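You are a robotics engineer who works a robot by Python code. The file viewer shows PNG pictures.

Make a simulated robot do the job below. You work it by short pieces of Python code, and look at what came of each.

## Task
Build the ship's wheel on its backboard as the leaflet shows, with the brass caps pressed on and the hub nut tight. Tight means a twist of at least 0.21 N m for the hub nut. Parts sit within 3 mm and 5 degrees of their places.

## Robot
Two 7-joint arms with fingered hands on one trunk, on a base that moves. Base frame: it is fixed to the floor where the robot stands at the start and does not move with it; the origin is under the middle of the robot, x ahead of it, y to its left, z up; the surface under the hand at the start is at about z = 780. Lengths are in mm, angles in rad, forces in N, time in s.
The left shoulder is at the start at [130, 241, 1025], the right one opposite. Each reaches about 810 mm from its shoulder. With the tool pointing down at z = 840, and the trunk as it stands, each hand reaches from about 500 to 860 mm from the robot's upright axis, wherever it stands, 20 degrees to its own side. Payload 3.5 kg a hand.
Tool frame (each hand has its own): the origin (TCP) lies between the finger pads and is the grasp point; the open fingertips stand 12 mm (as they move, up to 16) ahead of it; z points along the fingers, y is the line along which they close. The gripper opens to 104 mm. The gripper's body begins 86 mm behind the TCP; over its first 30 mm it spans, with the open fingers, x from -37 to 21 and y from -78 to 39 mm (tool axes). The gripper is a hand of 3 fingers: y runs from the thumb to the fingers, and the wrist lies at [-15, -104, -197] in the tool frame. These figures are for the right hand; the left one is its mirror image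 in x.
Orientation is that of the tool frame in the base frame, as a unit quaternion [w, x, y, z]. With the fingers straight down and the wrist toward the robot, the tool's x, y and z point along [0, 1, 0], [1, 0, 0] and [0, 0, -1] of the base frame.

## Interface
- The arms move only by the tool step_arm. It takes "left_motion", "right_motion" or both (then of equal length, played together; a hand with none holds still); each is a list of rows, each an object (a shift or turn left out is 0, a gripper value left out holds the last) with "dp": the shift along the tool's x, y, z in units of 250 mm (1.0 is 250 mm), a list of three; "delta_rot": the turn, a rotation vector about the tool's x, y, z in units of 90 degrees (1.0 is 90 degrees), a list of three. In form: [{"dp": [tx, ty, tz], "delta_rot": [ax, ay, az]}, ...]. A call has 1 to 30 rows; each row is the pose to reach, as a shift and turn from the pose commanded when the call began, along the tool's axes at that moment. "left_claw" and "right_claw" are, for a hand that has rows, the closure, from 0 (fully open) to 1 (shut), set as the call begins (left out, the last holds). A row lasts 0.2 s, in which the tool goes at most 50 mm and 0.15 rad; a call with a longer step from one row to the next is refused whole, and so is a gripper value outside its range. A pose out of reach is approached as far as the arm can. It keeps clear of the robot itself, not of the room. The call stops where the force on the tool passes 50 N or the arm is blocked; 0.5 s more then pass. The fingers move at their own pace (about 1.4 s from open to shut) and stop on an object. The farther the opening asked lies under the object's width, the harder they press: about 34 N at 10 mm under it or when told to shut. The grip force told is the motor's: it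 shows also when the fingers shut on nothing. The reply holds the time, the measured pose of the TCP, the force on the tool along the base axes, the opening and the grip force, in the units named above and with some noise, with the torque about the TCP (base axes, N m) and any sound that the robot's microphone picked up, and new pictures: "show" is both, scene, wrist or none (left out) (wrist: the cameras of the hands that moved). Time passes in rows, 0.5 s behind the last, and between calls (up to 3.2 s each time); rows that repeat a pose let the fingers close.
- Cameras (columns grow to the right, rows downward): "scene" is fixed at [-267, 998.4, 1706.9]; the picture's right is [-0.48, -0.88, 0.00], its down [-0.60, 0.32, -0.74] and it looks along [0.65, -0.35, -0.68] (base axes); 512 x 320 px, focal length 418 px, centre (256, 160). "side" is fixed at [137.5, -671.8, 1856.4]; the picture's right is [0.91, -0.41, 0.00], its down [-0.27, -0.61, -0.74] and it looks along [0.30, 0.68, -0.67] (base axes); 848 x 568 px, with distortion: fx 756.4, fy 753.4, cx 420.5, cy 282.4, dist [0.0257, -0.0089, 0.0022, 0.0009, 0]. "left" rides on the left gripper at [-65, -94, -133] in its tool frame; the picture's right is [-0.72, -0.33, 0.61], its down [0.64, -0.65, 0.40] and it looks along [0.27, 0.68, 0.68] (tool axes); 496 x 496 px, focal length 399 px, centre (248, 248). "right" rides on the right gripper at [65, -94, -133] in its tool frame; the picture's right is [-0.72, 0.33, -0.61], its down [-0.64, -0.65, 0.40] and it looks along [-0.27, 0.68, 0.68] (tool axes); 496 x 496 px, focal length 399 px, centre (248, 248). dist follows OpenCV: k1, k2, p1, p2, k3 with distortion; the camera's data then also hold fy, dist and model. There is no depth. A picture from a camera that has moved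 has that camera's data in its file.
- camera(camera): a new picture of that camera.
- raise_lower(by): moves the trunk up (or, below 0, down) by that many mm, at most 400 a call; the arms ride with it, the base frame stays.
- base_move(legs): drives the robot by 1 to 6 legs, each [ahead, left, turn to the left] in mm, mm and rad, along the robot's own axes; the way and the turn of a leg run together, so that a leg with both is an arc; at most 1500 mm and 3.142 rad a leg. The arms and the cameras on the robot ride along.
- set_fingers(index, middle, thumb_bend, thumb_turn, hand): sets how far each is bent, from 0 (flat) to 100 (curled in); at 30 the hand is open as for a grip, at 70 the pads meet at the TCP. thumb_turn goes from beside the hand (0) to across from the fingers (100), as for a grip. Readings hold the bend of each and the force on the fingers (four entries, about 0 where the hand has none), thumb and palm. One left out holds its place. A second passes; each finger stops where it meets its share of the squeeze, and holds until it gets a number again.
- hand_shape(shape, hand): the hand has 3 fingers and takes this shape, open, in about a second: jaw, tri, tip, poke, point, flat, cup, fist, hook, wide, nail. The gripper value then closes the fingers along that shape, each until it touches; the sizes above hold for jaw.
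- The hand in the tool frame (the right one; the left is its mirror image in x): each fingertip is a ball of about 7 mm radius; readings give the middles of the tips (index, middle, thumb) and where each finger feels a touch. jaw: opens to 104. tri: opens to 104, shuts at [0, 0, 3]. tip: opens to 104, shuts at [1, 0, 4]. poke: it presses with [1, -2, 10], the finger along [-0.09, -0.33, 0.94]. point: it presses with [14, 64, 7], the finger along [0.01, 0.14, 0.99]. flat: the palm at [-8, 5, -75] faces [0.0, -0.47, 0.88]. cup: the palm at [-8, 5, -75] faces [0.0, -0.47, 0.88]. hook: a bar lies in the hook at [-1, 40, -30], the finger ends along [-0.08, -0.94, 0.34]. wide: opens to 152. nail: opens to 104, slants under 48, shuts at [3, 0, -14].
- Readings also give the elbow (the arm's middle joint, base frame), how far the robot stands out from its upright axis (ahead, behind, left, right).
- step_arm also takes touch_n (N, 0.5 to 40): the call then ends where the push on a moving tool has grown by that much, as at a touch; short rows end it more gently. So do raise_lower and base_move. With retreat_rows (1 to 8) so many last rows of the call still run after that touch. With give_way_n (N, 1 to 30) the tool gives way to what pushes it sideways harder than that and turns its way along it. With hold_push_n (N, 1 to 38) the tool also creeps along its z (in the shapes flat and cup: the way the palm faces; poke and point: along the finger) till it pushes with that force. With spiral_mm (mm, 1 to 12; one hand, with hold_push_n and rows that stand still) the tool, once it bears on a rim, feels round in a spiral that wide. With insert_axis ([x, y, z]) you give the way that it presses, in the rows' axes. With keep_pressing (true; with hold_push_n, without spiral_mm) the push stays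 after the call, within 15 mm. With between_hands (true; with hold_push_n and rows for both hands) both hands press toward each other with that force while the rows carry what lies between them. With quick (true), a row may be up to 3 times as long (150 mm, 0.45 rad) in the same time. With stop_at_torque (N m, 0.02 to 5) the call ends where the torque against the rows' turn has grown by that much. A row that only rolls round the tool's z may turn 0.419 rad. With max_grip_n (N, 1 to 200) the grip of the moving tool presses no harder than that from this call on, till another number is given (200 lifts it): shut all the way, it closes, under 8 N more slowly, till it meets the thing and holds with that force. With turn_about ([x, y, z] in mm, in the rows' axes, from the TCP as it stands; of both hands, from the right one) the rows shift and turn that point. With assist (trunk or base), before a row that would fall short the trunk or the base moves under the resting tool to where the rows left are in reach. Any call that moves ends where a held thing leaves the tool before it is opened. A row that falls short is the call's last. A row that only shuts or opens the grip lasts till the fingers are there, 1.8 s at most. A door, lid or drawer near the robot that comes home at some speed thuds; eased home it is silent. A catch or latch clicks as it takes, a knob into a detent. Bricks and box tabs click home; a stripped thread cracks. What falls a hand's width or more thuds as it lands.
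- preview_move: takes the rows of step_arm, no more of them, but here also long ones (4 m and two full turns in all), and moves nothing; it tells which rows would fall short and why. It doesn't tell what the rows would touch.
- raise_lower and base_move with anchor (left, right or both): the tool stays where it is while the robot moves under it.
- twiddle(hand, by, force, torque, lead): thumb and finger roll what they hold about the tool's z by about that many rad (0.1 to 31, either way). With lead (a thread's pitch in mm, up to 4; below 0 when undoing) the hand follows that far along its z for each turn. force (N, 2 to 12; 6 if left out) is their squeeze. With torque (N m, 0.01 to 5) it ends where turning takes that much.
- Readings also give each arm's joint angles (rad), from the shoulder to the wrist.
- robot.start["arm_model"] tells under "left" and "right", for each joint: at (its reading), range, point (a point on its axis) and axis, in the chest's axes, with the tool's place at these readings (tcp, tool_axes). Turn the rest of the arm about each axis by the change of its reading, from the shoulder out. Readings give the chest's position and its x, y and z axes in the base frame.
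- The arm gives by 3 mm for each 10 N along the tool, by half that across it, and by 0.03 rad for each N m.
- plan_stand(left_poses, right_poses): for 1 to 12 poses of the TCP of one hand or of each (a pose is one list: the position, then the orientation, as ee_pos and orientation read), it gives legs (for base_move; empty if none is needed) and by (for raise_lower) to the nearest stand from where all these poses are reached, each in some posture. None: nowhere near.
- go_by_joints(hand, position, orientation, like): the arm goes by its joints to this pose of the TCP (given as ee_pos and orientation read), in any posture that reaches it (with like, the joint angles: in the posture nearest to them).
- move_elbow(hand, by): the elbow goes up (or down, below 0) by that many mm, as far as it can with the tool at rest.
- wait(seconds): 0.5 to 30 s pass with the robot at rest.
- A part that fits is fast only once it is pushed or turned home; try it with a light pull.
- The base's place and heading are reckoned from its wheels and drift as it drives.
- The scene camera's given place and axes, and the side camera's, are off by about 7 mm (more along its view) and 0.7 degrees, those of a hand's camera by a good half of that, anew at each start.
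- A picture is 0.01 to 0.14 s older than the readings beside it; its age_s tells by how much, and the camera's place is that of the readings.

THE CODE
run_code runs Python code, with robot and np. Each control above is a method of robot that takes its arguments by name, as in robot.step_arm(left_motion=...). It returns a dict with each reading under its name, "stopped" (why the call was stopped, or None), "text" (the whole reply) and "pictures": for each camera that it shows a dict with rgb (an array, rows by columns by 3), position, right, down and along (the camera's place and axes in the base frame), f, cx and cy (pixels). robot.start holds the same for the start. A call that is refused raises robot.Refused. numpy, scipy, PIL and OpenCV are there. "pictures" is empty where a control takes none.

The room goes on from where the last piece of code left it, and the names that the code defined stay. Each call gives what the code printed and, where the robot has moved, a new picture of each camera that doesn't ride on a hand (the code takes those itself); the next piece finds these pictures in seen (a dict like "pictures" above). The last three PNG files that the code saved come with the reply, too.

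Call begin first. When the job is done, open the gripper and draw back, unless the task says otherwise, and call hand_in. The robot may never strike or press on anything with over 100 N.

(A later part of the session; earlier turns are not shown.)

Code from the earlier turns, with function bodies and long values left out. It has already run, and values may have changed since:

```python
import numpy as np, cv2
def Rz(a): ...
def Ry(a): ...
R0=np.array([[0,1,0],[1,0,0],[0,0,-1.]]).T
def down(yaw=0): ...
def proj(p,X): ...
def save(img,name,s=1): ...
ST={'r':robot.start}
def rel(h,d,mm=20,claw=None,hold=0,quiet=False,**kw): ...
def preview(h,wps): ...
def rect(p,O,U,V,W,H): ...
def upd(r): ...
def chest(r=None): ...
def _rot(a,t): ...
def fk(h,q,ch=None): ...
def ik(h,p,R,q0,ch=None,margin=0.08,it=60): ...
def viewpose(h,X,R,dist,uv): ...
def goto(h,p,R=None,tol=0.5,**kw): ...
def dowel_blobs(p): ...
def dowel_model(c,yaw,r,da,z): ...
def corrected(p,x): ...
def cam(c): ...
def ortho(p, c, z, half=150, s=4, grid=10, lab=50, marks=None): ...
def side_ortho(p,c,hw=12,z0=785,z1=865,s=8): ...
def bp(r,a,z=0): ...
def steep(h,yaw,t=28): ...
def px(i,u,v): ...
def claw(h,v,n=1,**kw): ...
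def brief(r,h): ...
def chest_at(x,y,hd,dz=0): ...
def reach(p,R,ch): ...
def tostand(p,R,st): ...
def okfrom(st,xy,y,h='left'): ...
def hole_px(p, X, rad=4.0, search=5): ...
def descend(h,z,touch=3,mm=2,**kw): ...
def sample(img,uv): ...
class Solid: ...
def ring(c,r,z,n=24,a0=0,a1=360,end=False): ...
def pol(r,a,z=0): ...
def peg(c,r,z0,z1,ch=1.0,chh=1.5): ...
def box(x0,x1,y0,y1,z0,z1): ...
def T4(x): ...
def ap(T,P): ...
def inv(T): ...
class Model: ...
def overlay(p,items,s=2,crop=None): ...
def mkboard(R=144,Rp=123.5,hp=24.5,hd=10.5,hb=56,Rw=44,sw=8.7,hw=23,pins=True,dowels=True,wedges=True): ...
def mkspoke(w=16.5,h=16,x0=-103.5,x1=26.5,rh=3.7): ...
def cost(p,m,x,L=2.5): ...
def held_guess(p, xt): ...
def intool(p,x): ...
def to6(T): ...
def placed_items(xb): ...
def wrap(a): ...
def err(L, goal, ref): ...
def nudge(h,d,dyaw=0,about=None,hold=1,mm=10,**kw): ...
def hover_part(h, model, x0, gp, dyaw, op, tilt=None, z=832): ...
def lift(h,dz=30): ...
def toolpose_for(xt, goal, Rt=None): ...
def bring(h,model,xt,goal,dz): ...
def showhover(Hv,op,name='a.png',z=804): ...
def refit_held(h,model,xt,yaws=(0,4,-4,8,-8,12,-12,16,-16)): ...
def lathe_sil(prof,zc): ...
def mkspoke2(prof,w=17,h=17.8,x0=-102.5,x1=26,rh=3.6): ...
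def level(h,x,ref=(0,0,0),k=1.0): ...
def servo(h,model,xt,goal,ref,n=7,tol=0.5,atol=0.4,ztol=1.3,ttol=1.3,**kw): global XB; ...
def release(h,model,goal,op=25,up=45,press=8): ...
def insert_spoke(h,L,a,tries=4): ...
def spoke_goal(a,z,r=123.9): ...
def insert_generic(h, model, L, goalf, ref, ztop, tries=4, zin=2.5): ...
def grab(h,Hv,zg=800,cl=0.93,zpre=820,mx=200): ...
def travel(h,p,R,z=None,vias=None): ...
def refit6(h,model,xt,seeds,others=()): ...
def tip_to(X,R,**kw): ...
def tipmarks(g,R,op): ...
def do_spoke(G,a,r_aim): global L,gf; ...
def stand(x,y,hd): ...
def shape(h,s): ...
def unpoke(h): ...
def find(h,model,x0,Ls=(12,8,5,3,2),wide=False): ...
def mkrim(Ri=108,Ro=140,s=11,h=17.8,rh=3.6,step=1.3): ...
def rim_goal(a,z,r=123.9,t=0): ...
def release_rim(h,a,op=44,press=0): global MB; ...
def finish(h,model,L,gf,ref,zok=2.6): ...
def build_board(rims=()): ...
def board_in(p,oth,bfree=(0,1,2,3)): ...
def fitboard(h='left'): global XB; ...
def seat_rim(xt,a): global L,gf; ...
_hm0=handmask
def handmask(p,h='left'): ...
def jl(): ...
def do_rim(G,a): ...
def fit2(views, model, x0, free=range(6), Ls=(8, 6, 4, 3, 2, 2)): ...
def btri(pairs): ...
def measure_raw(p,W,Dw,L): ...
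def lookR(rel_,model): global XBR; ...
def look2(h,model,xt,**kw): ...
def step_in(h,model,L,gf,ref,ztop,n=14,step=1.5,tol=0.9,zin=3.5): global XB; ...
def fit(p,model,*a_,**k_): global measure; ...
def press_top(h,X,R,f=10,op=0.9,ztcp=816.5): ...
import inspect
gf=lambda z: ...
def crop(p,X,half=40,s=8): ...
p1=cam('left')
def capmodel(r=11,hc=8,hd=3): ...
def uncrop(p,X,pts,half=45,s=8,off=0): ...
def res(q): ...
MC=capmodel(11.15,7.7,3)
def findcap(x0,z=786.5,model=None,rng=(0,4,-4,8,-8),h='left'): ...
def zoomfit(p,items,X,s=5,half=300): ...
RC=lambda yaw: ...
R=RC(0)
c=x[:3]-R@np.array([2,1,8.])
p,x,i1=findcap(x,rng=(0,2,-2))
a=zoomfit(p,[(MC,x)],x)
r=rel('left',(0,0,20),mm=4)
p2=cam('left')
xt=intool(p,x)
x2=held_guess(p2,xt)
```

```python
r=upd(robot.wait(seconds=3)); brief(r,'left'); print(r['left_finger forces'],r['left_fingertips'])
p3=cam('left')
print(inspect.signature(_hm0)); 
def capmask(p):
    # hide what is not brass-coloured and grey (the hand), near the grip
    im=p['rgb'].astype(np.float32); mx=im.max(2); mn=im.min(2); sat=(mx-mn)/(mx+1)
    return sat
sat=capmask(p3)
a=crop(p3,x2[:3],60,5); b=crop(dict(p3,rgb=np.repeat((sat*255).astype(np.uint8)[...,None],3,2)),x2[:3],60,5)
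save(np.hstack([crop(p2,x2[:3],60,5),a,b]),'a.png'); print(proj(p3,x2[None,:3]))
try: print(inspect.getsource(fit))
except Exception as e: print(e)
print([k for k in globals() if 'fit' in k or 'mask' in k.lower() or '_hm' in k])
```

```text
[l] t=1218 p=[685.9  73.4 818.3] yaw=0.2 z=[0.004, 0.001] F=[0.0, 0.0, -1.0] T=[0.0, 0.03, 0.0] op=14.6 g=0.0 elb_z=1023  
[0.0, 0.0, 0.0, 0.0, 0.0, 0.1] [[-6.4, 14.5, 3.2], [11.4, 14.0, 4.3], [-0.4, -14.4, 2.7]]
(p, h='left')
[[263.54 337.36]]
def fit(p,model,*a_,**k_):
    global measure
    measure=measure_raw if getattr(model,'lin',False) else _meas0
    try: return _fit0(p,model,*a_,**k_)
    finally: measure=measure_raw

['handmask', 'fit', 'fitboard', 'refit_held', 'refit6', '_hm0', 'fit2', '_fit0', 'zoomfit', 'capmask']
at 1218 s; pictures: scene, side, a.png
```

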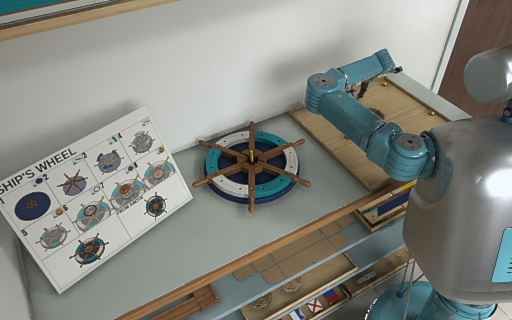

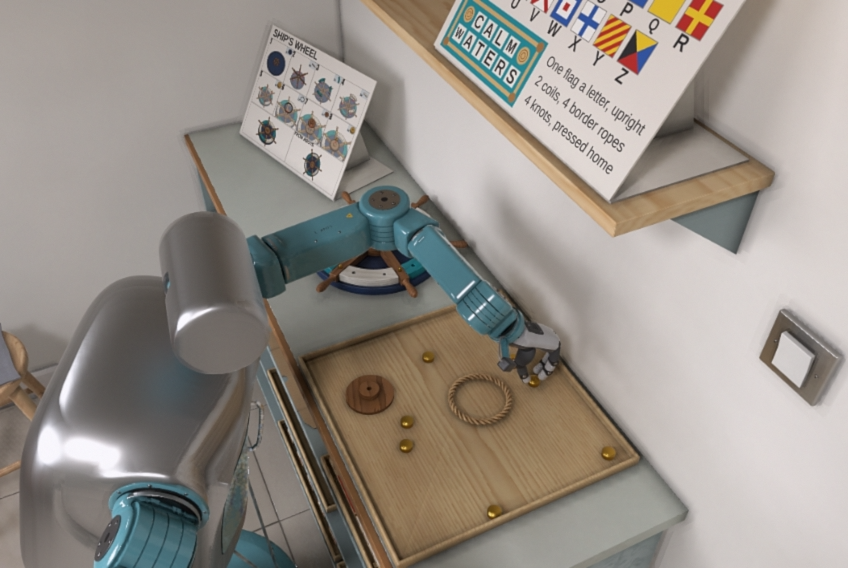

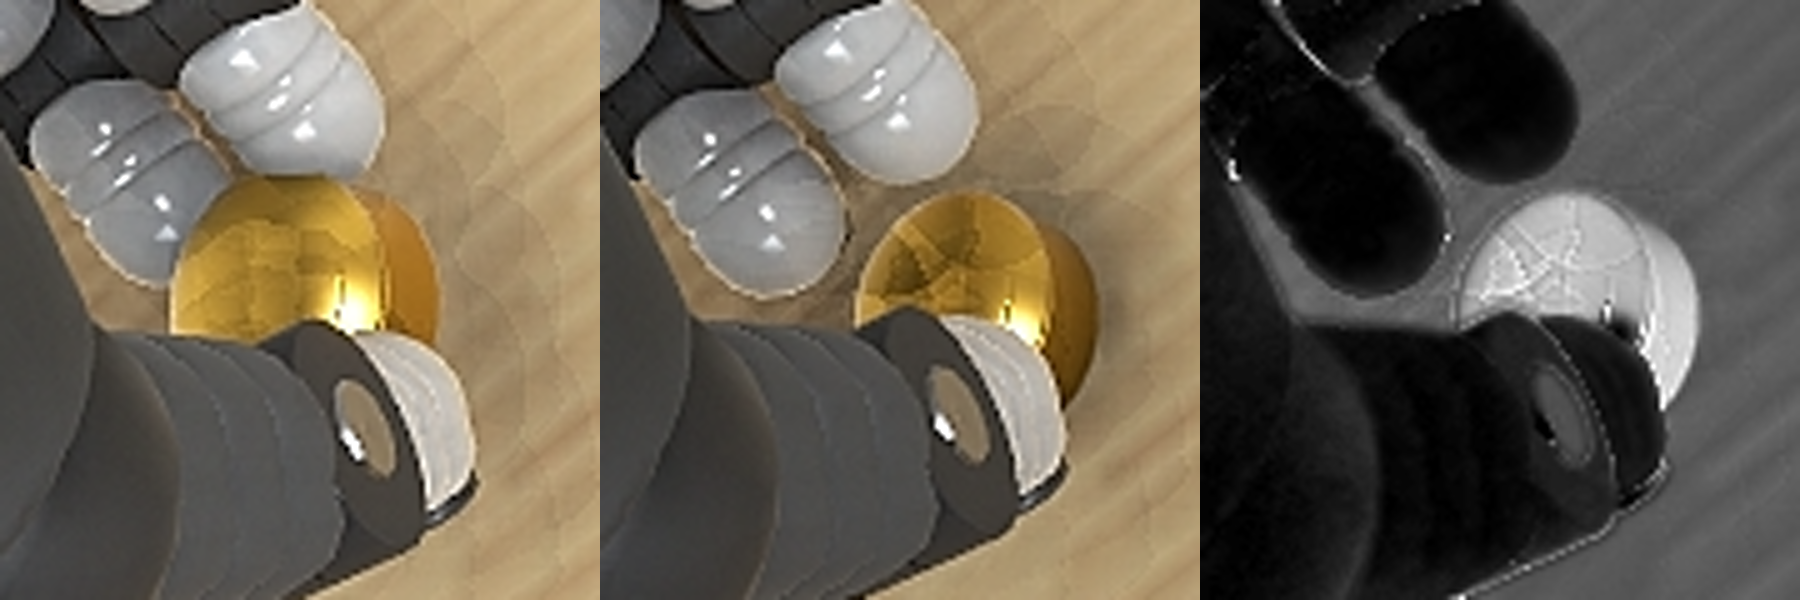

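```python
goto('left',(660,75,850),down(0),mm=15)
t=shape('left','nail')
for op in (48,40,33,22,15):
    r=claw('left',1-op/104,4); print(op,r['left_opening'],r['left_fingertips'],r['left_bend'])
    if op in(33,22): globals()['pn%d'%op]=cam('left')
r=claw('left',1-33/104,3)
save(np.hstack([pn33['rgb'],pn22['rgb']]),'a.png',1.6)
```

```text
[l] t=1218 p=[686.1  73.8 817.9] yaw=0.2 z=[0.003, 0.003] F=[0.0, 0.2, -0.9] T=[-0.01, -0.04, 0.0] op=14.7 g=0.2 elb_z=1024 STOP:stopped in row 2 (left hand): the held thing left the tool; the commanded pose is now the measured one 
nail [32.0, 93.0, 33.0, 98.0] [[-1.2, 55.3, 4.4], [9.0, -4.4, -47.0], [0.2, -60.2, 1.7]] [0.1, 0.0, 0.0, 0.0, 0.0, 0.0]
48 48.8 [[-0.7, 31.1, -14.2], [9.0, -4.4, -47.0], [-1.0, -31.2, -14.3]] [60.0, 93.0, 39.0, 100.0]
40 40.6 [[-0.7, 27.1, -14.4], [9.0, -4.4, -47.0], [0.0, -28.3, -15.8]] [65.0, 93.0, 43.0, 100.0]
33 32.7 [[-1.6, 23.8, -14.2], [9.0, -4.4, -47.0], [-1.4, -23.9, -14.7]] [69.0, 93.0, 50.0, 100.0]
22 21.5 [[-3.6, 18.3, -13.7], [9.0, -4.4, -47.0], [-2.1, -19.5, -14.8]] [72.0, 93.0, 50.0, 100.0]
15 15.4 [[-3.1, 15.8, -14.0], [9.0, -4.4, -47.0], [-3.3, -14.5, -14.8]] [73.0, 93.0, 50.0, 100.0]
at 1230 s; pictures: scene, side, a.png
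```

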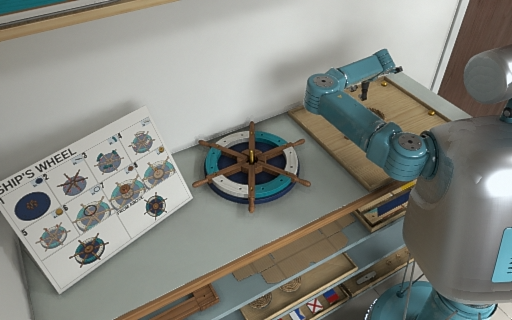

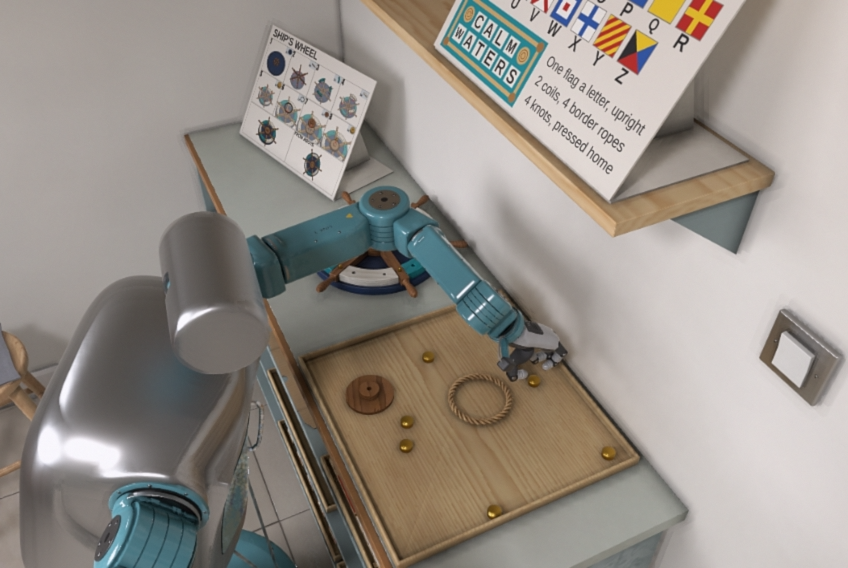

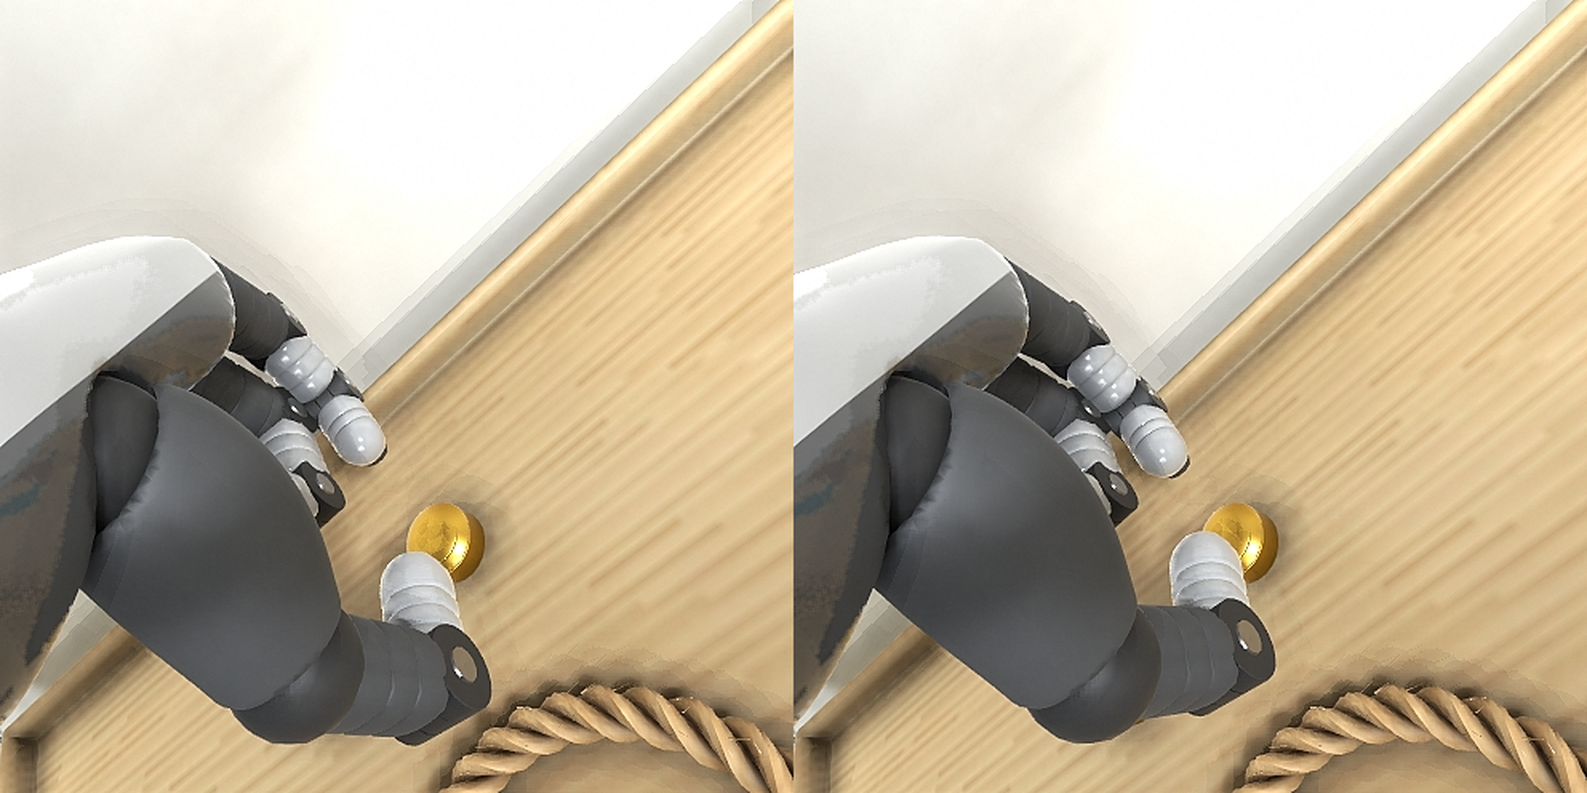

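```python
USEHZ=False
brief(ST['r'],'left')
goto('left',(690,90,818),down(0),mm=10)
p,x,i1=findcap((686,74)); print(x,i1)
a=zoomfit(p,[(MC,x)],x)
R=down(0); c=x[:3]-R@np.array([-2.8,-0.5,0.])
goto('left',(c[0],c[1],800),R,mm=10); goto('left',(c[0],c[1],786),R,mm=4,touch_n=3); brief(ST['r'],'left')
p=cam('left'); save(np.hstack([a,crop(p,x[:3],60,5)]),'a.png')
```

```text
[l] t=1230 p=[685.6  73.8 818.5] yaw=0.2 z=[0.004, 0.001] F=[-0.3, -0.1, -0.6] T=[0.0, 0.02, -0.01] op=32.6 g=0.1 elb_z=1022  
[692.02  78.19 786.5    0.     0.     0.  ] {'n': 110, 'good': 0.91, 'rms': 0.37}
[l] t=1237 p=[692.8  80.5 786.8] yaw=0.2 z=[-0.0, 0.003] F=[0.5, -0.1, -0.3] T=[0.0, 0.03, 0.0] op=32.6 g=0.2 elb_z=1008
at 1237 s; pictures: scene, side, a.png
```

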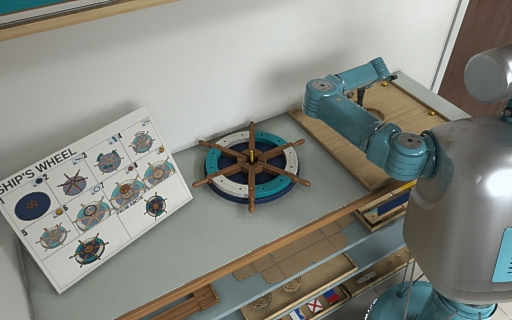

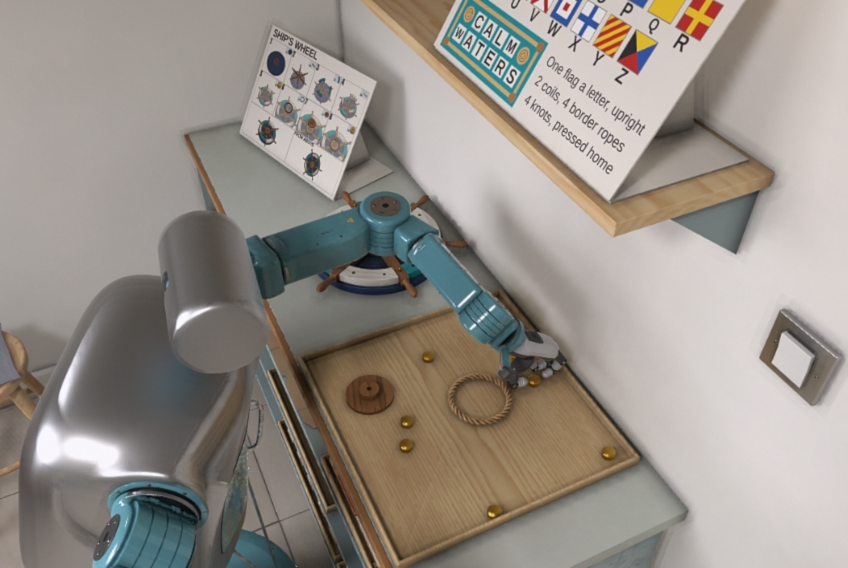

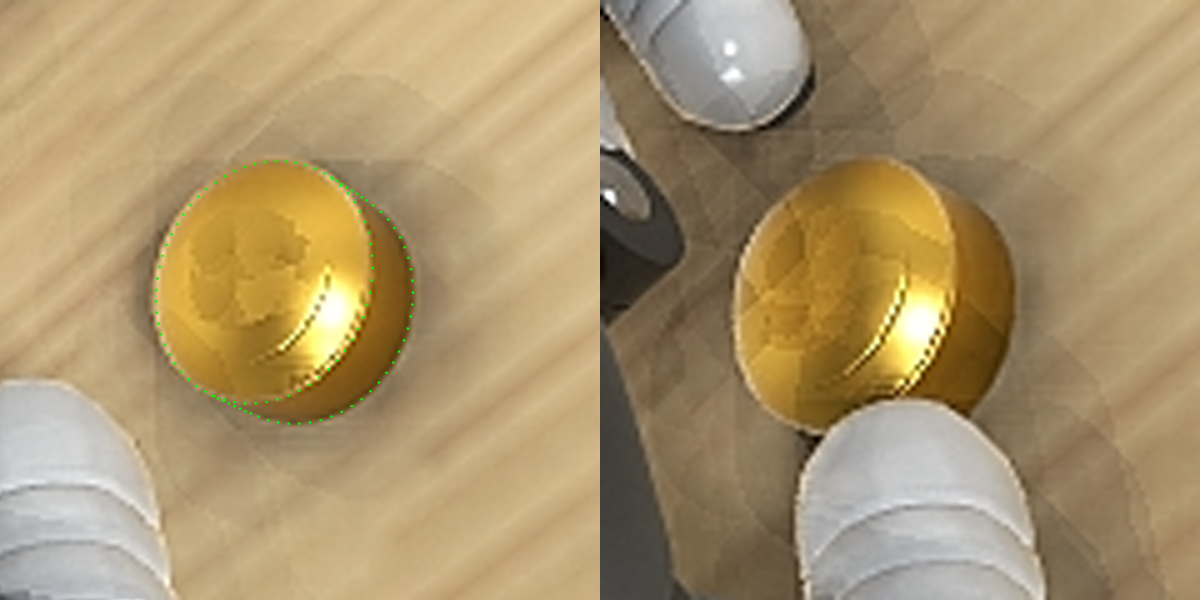

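```python
r=descend('left',776,touch=2.5,mm=1); print(r['left_finger forces'],r['left_fingertips'])
print([ (k,v) for k,v in r.items() if 'touch' in k or 'feel' in k]); print(r['text'][-900:])
p=cam('left'); save(p['rgb'],'a.png',2)
```

```text
[l] t=1238 p=[692.6  78.9 785.1] yaw=0.2 z=[-0.0, 0.003] F=[-0.1, 0.7, 0.4] T=[0.04, 0.0, -0.01] op=33.4 g=0.1 elb_z=1010 STOP:stopped in row 4 (left hand): the force on the tool changed by as much as was asked; the commanded pose now li 
[0.0, 0.1, 0.0, 0.0, 0.4, 0.1] [[-1.3, 24.0, -14.3], [9.0, -4.4, -47.0], [-2.0, -24.8, -15.4]]
[('left_touch', [None, None, [-0.2, -52.8, -12.8]])]
, -0.001]
right_wrist_force: [-0.3, 0.0, -0.3]
right_torque: [0.01, 0.02, 0.02]
right_opening: 103.6
right_gripper_force: 0.0
right_shape: jaw
right_bend: [30.0, 30.0, 30.0, 97.0]
right_finger forces: [0.0, 0.0, 0.0, 0.0, 0.1, 0.0]
right_fingertips: [[5.8, 58.0, 2.5], [-10.9, 59.3, 4.0], [-0.9, -59.6, 2.6]]
right_joint angles: [2.768, 1.585, -1.489, 1.925, 1.71, -1.84, 0.307]
right_elbow: [-95.2, -394.4, 1031.5]
left joints allow a turn about the tool's z of: [2.269, -1.571]
trunk travel left (down, up): [-109.0, 645.0]
robot x, y, heading: [-5.5, 158.2, -0.432]
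stands out: [729.0, 240.0, 471.0, 601.0]
chest position: [102.9, 111.0, 1014.9]
chest axes: [[0.8592, -0.3925, -0.3283], [0.4156, 0.9096, 0.0], [0.2986, -0.1364, 0.9446]]
stopped in row 4 (left hand): the force on the tool changed by as much as was asked; the commanded pose now lies on the row's line, as far along as the tool got
at 1238 s; pictures: scene, side, a.png
```

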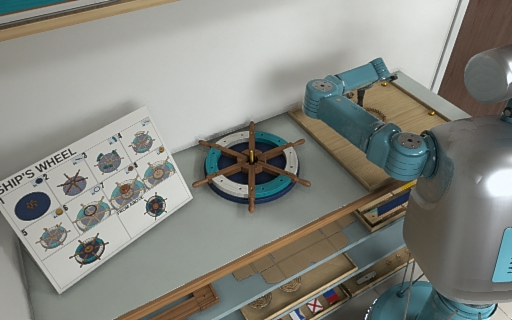

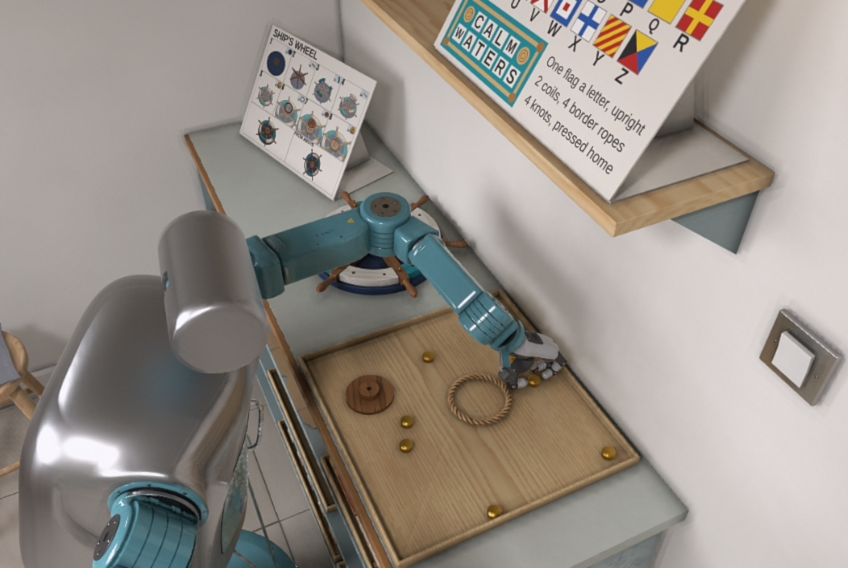

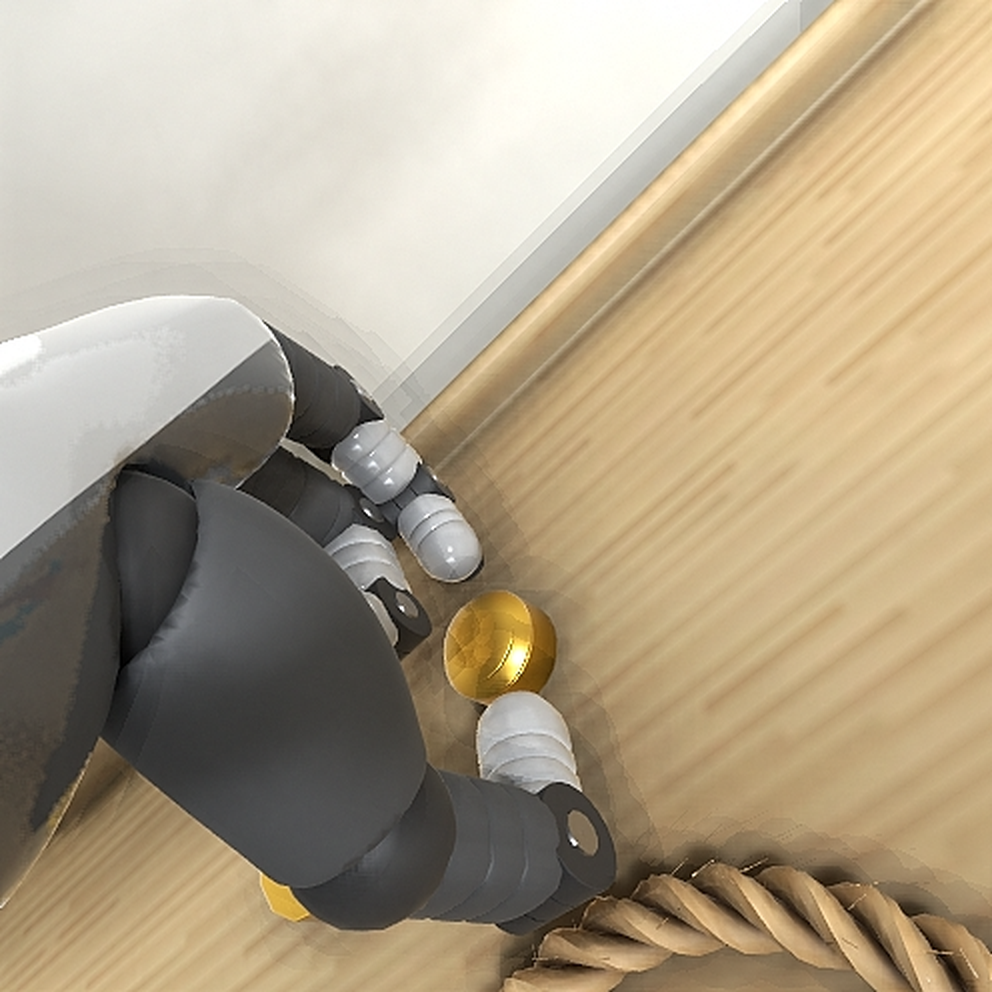

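```python
rel('left',(0,0,22),mm=6,quiet=True)
R=down(35); c=x[:3]-R@np.array([-2.8,-0.5,0.])
goto('left',(c[0],c[1],806),R,mm=10)
p,x,i1=findcap(x); print(x,i1); c=x[:3]-R@np.array([-2.8,-0.5,0.])
goto('left',(c[0],c[1],786),R,mm=4,touch_n=3)
r=descend('left',774,touch=2.5,mm=1); print(r['left_finger forces'],r['left_fingertips'],r['left_touch'])
p,x,i1=findcap(x,rng=(0,2,-2)); print(x,i1,to6(intool(p,x)))
save(overlay(p,[(MC,x)],2),'a.png')
```

```text
[692.77  78.87 786.5    0.     0.     0.  ] {'n': 90, 'good': 0.92, 'rms': 0.42}
[l] t=1247 p=[690.6  81.6 779.2] yaw=34.8 z=[0.003, -0.011] F=[-0.5, 0.3, 0.8] T=[0.02, -0.02, -0.04] op=33.6 g=0.0 elb_z=998 STOP:stopped in row 10 (left hand): the force on the tool changed by as much as was asked; the commanded pose now l 
[1.5, 0.0, 0.1, 0.0, 0.1, 0.1] [[-1.3, 24.0, -14.3], [9.0, -4.4, -47.0], [-2.0, -24.8, -15.4]] [[-6.0, 20.0, -7.0], None, None]
[693.08  77.31 786.5    0.     0.     0.  ] {'n': 108, 'good': 0.9, 'rms': 0.45} [  -4.89   -0.43   -6.94  124.54   -0.32 -179.36]
at 1247 s; pictures: scene, side, a.png
```

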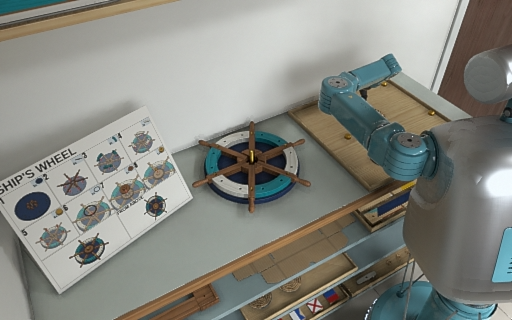

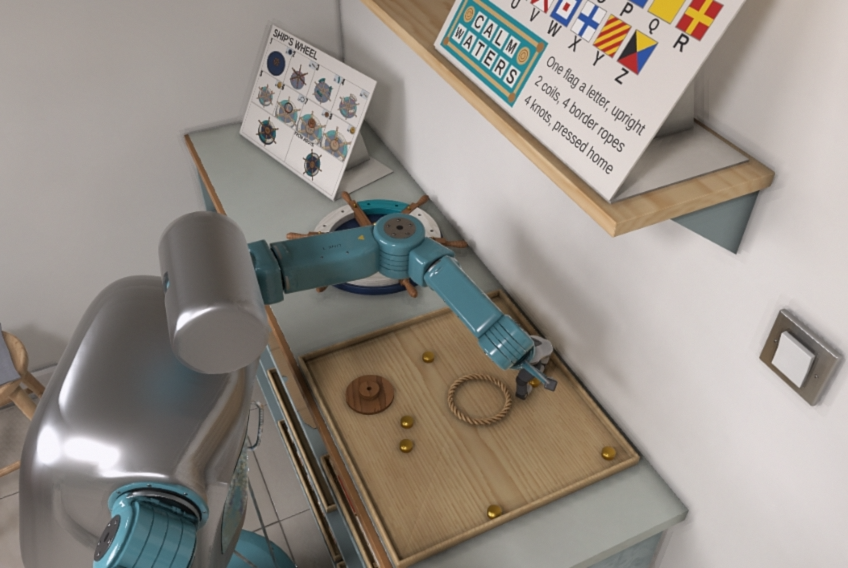

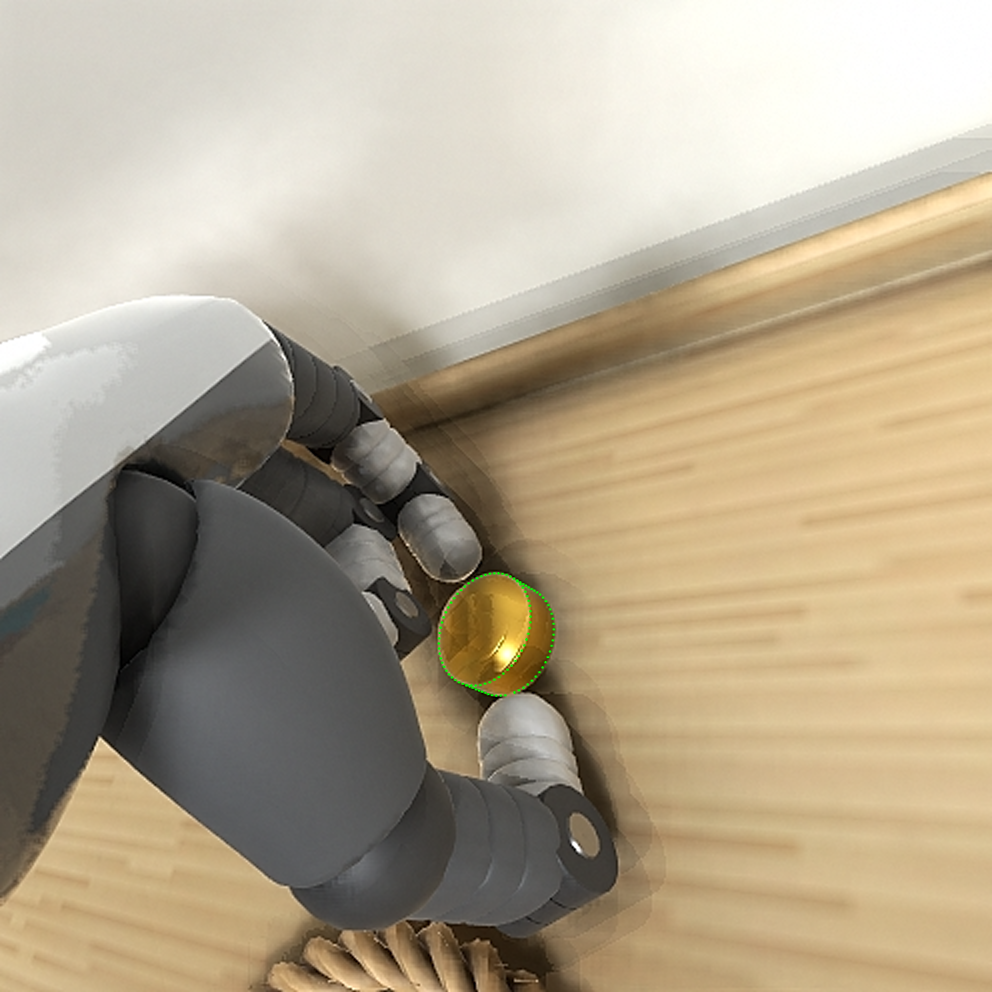

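```python
d=R@np.array([-1.7,0,0]); rel('left',d,mm=1,quiet=True)
r=claw('left',1.0,4,max_grip_n=5,hold_push_n=3); brief(r,'left'); print(r['left_finger forces'],r['left_fingertips'],r['left_touch'])
p,x,i1=findcap(x,rng=(0,2,-2)); xt=intool(p,x); print(x,i1,to6(xt))
a=zoomfit(p,[(MC,x)],x)
r=rel('left',(0,0,6),mm=3); print(r['left_finger forces'],r['left_fingertips'],r['left_touch'])
upd(robot.wait(seconds=0.5)); p2=cam('left'); x2=held_guess(p2,xt)
r=upd(robot.wait(seconds=4)); p3=cam('left'); print(r['left_finger forces'],r['left_fingertips'],r['left_touch'],r['left_opening'])
save(np.hstack([a,zoomfit(p2,[(MC,x2)],x2),zoomfit(p3,[(MC,x2)],x2)]),'a.png')
```

```text
[l] t=1250 p=[691.8  80.2 779.2] yaw=34.7 z=[0.006, -0.01] F=[1.4, 0.0, 2.5] T=[0.01, -0.03, -0.01] op=17.6 g=4.5 elb_z=998  
[8.2, 0.1, 0.0, 0.0, 5.1, 0.0] [[-2.4, 14.4, -14.4], [9.3, -4.0, -56.4], [-3.5, -16.9, -15.8]] [[-1.8, 11.4, -10.6], None, [-2.0, -11.7, -16.1]]
[691.95  80.09 786.5    0.     0.     0.  ] {'n': 85, 'good': 0.75, 'rms': 0.53} [  -0.33    0.12   -7.3   124.66   -0.28 -179.23]
[l] t=1251 p=[693.4  78.8 782.2] yaw=34.7 z=[0.002, -0.01] F=[0.2, 0.4, -1.6] T=[-0.01, -0.01, -0.04] op=17.4 g=4.9 elb_z=997  
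[4.6, 0.0, 0.0, 0.0, 4.5, 0.1] [[-2.4, 14.4, -14.4], [9.3, -4.0, -56.4], [-3.5, -16.9, -15.8]] [[-2.1, 11.4, -13.7], None, [-1.4, -12.6, -14.7]]
[5.8, 0.0, 0.1, 0.1, 5.6, 0.1] [[-2.4, 14.4, -14.4], [9.3, -3.7, -57.7], [-3.5, -16.9, -15.8]] [[-0.7, 9.5, -13.0], None, [-0.8, -11.8, -13.3]] 17.3
at 1256 s; pictures: scene, side, a.png
```

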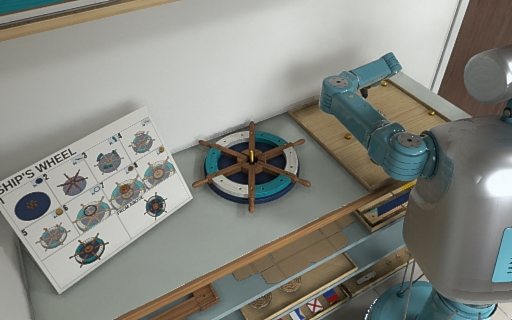

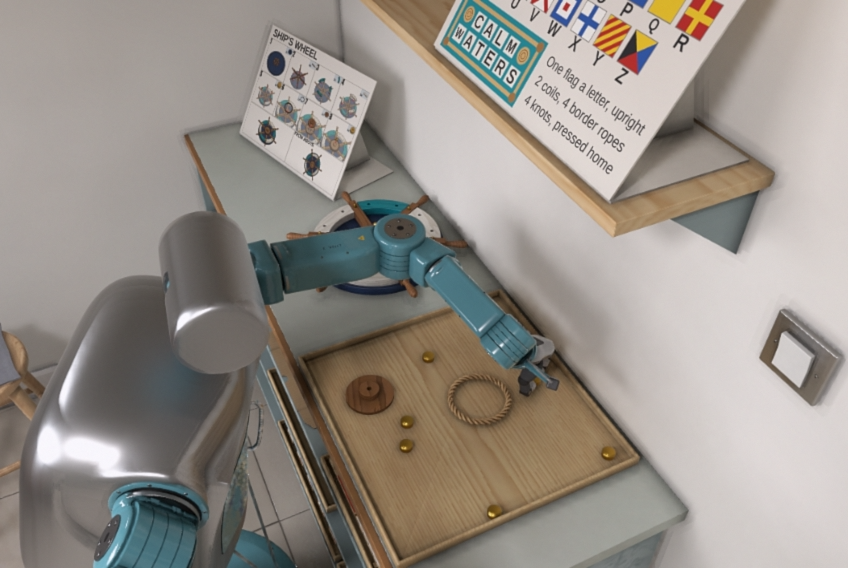

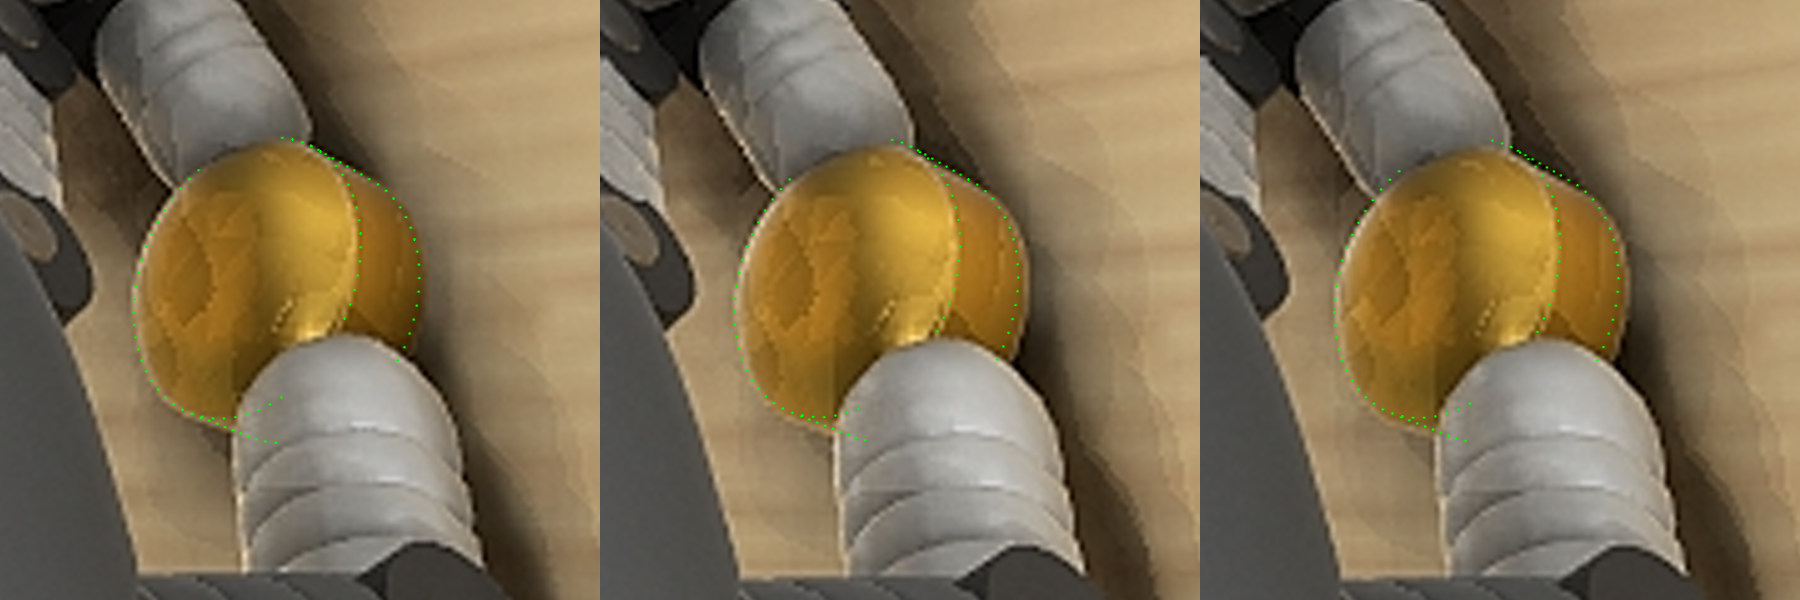

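```python
def capblob(p,uv=(245,315),half=50):
    im=p['rgb'][uv[1]-half:uv[1]+half,uv[0]-half:uv[0]+half].astype(np.float32); mx=im.max(2); mn=im.min(2); sat=(mx-mn)/(mx+1)
    w=np.clip((sat-0.5)/0.15,0,1); yy,xx=np.mgrid[:2*half,:2*half]
    m=(w>0.5).astype(np.uint8); pts=cv2.convexHull(np.argwhere(m)[:,::-1].astype(np.int32))[:,0]
    return np.round([w.sum(),(w*xx).sum()/w.sum(),(w*yy).sum()/w.sum()],2),pts.min(0),pts.max(0)
print(capblob(p),capblob(p2),capblob(p3))
ims=[]
for k in range(4):
    r=upd(robot.wait(seconds=5)); q=cam('left'); print(capblob(q),r['left_opening'],r['left_finger forces'],r['left_fingertips'][0],r['left_fingertips'][2]); ims.append(crop(q,x2[:3],45,5))
save(np.hstack(ims),'a.png')
```

```text
(array([2171.42,   46.75,   50.11]), array([0, 1], dtype=int32), array([87, 98], dtype=int32)) (array([2174.64,   47.9 ,   51.34]), array([0, 1], dtype=int32), array([89, 99], dtype=int32)) (array([2178.83,   47.71,   51.57]), array([0, 3], dtype=int32), array([89, 99], dtype=int32))
(array([2177.79,   47.75,   51.62]), array([0, 3], dtype=int32), array([91, 99], dtype=int32)) 17.3 [5.8, 0.1, 0.0, 0.1, 5.7, 0.0] [-2.4, 14.4, -14.4] [-3.5, -16.9, -15.8]
(array([2173.66,   47.73,   51.63]), array([0, 1], dtype=int32), array([89, 99], dtype=int32)) 17.3 [5.8, 0.1, 0.0, 0.0, 5.7, 0.0] [-2.4, 14.4, -14.4] [-3.5, -16.9, -15.8]
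(array([2170.92,   47.75,   51.7 ]), array([0, 4], dtype=int32), array([89, 99], dtype=int32)) 17.3 [5.8, 0.0, 0.0, 0.1, 5.7, 0.1] [-2.4, 14.4, -14.4] [-3.5, -16.9, -15.8]
(array([2164.81,   47.69,   51.63]), array([0, 4], dtype=int32), array([91, 99], dtype=int32)) 17.3 [5.8, 0.0, 0.0, 0.1, 5.8, 0.0] [-2.4, 14.4, -14.4] [-3.5, -16.9, -15.8]
at 1276 s; pictures: scene, side, a.png
```

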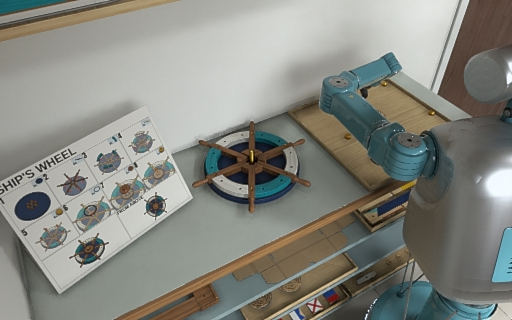

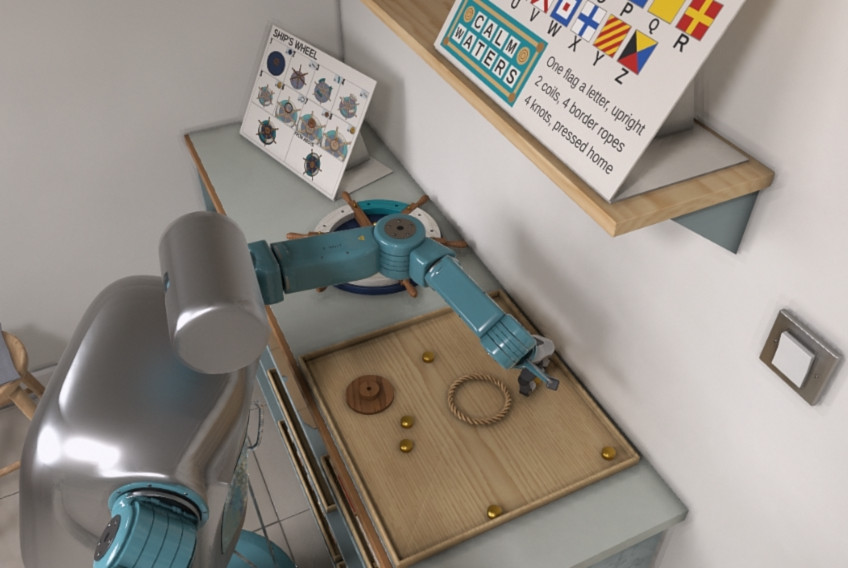

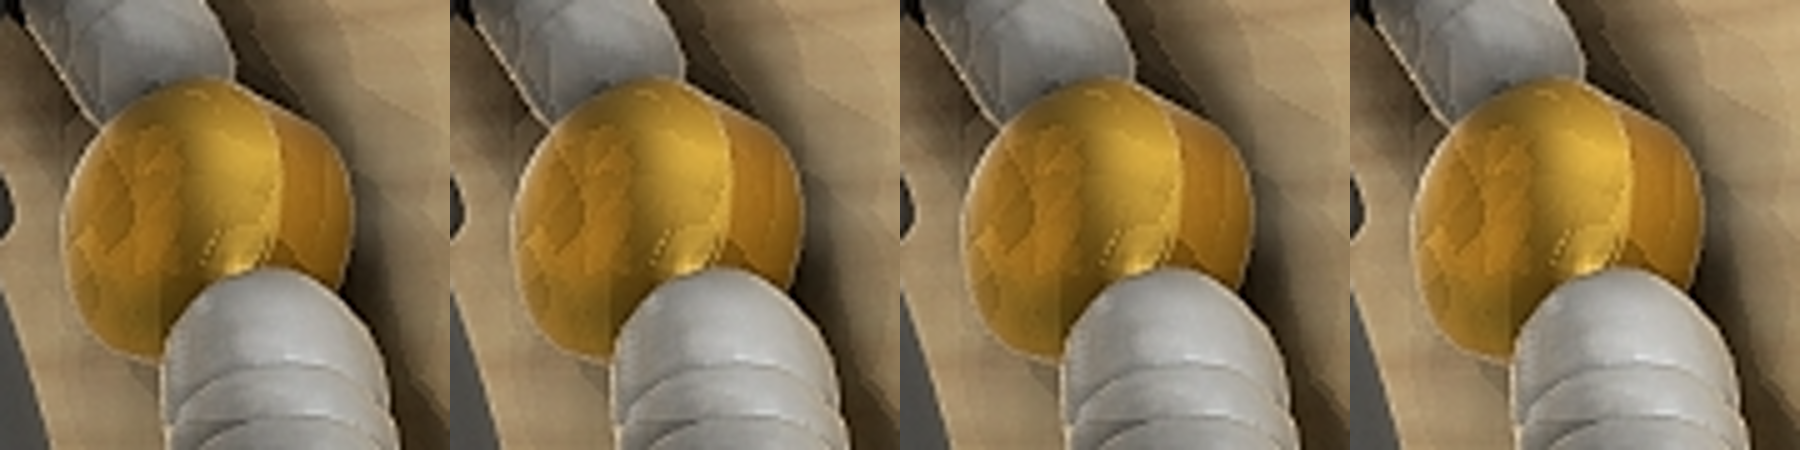

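```python
def nailmask(p):
    m=_hm0(p,'left').copy()
    im=cv2.GaussianBlur(p['rgb'],(0,0),0.7).astype(np.float32); mx=im.max(2); mn=im.min(2); sat=(mx-mn)/(mx+1)
    zone=np.zeros((496,496),np.uint8); cv2.fillPoly(zone,[np.array([(228,400),(228,335),(245,318),(275,318),(296,345),(300,400)])],1)
    th=((sat<0.2)&(zone>0)).astype(np.uint8); th=cv2.morphologyEx(th,cv2.MORPH_OPEN,np.ones((5,5),np.uint8))
    n,lab,st,_=cv2.connectedComponentsWithStats(th)
    if n>1: th=(lab==1+np.argmax(st[1:,4])).astype(np.uint8)
    th=cv2.dilate(th,cv2.getStructuringElement(cv2.MORPH_ELLIPSE,(7,7)))
    box=np.zeros((496,496),np.uint8); cv2.circle(box,(245,312),42,1,-1)
    return (m&(box==0))|(th>0)
q=cam('left'); q['hand']='left'; q['mask']=nailmask(q)
x0=held_guess(q,xt); x0[3]=0
xa,ia=fit(q,MC,x0,free=(0,1),Ls=(4,3,2)); print(xa,ia,to6(intool(q,xa)))
xb_,ib=fit(q,MC,xa,free=(0,1,4,5),Ls=(3,2,2)); print(xb_,ib,to6(intool(q,xb_)))
xc_,ic=fit(q,MC,xb_,free=(0,1,2,4,5),Ls=(3,2,2)); print(xc_,ic,to6(intool(q,xc_)))
mm_=q['rgb'].copy(); mm_[q['mask']]//=2
save(np.hstack([zoomfit(q,[(MC,xa)],xa),zoomfit(q,[(MC,xb_)],xa),cv2.resize(mm_,(600,600))]),'a.png')
```

```text
[693.06  77.91 789.6    0.     0.11   0.07] {'n': 78, 'good': 0.83, 'rms': 0.35} [  -0.68   -1.1    -7.29  124.65   -0.28 -179.23]
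[693.19  77.97 789.6    0.     0.12  -2.48] {'n': 79, 'good': 0.94, 'rms': 0.49} [ -0.7   -0.95  -7.29 124.65  -0.29 178.22]
[693.57  78.73 788.78   0.    -0.64  -2.4 ] {'n': 78, 'good': 0.88, 'rms': 0.44} [ -0.28  -0.21  -6.48 124.66   0.46 178.3 ]
at 1276 s; pictures: a.png
```

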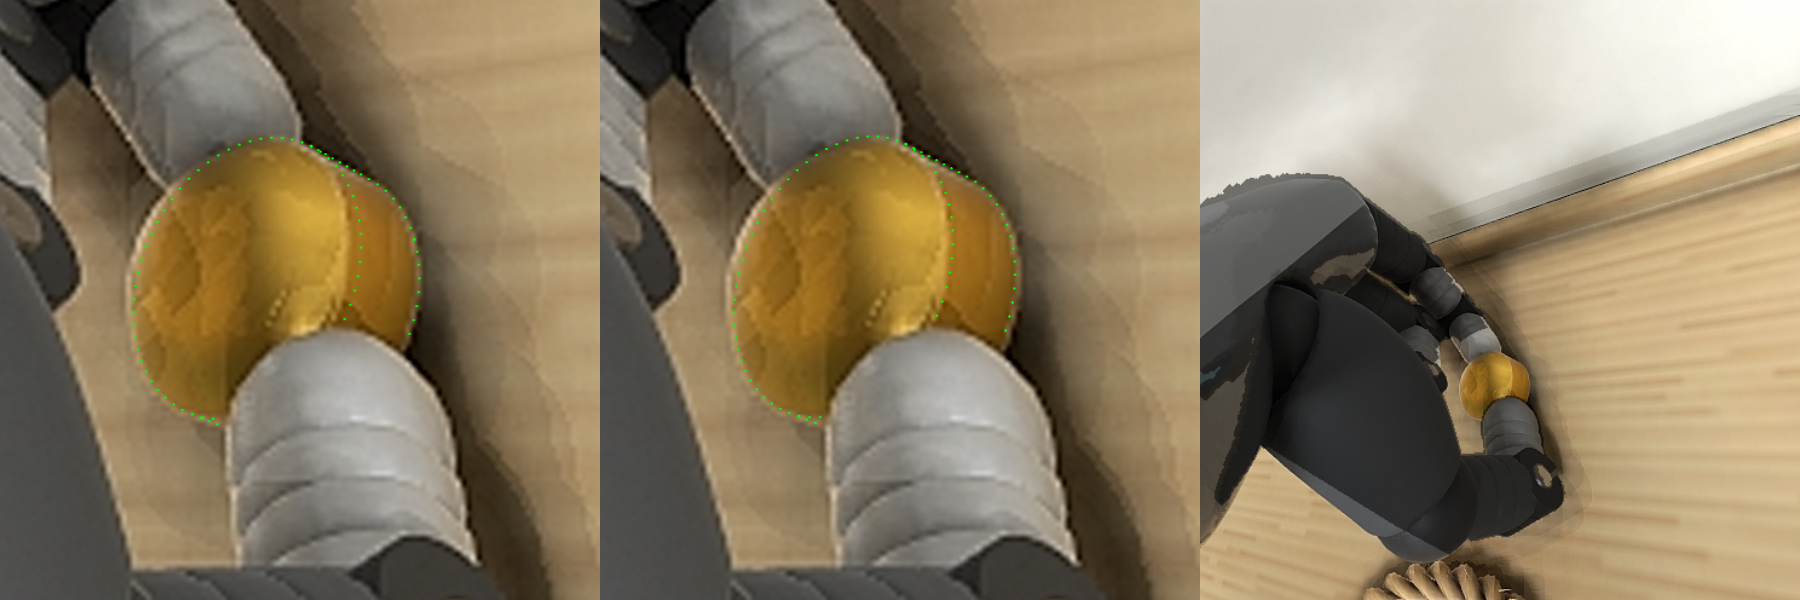

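```python
p['mask']=nailmask(p)
for r_ in (10.8,11.0,11.2):
    for hc in (7.5,8,8.5,9):
        m=capmodel(r_,hc,2.8); o=[]
        for pp,x0_ in [(p1,np.array([687.85,74.77,786.5,0,0,0])),(p,np.array([692,79.5,786.5,0,0,0])),(q,xa*[1,1,1,0,0,0])]:
            y,i=fit(pp,m,x0_,free=(0,1),Ls=(3,2,2)); o.append((i['good'],i['rms']))
        print(r_,hc,o)
```

```text
10.8 7.5 [(0.69, 0.46), (0.78, 0.47), (0.76, 0.5)]
10.8 8 [(0.79, 0.55), (0.89, 0.45), (0.86, 0.52)]
10.8 8.5 [(0.73, 0.47), (0.94, 0.46), (0.92, 0.46)]
10.8 9 [(0.86, 0.55), (0.84, 0.53), (0.96, 0.47)]
11.0 7.5 [(0.85, 0.49), (0.82, 0.39), (0.81, 0.43)]
11.0 8 [(0.87, 0.42), (0.87, 0.43), (0.83, 0.33)]
11.0 8.5 [(0.95, 0.45), (0.84, 0.41), (0.86, 0.41)]
11.0 9 [(0.89, 0.41), (0.79, 0.4), (0.79, 0.39)]
11.2 7.5 [(0.95, 0.38), (0.76, 0.36), (0.81, 0.37)]
11.2 8 [(0.94, 0.3), (0.82, 0.43), (0.81, 0.47)]
11.2 8.5 [(0.93, 0.35), (0.8, 0.33), (0.75, 0.49)]
11.2 9 [(0.93, 0.51), (0.76, 0.39), (0.69, 0.34)]
at 1276 s; pictures: none, as the robot has not moved
```

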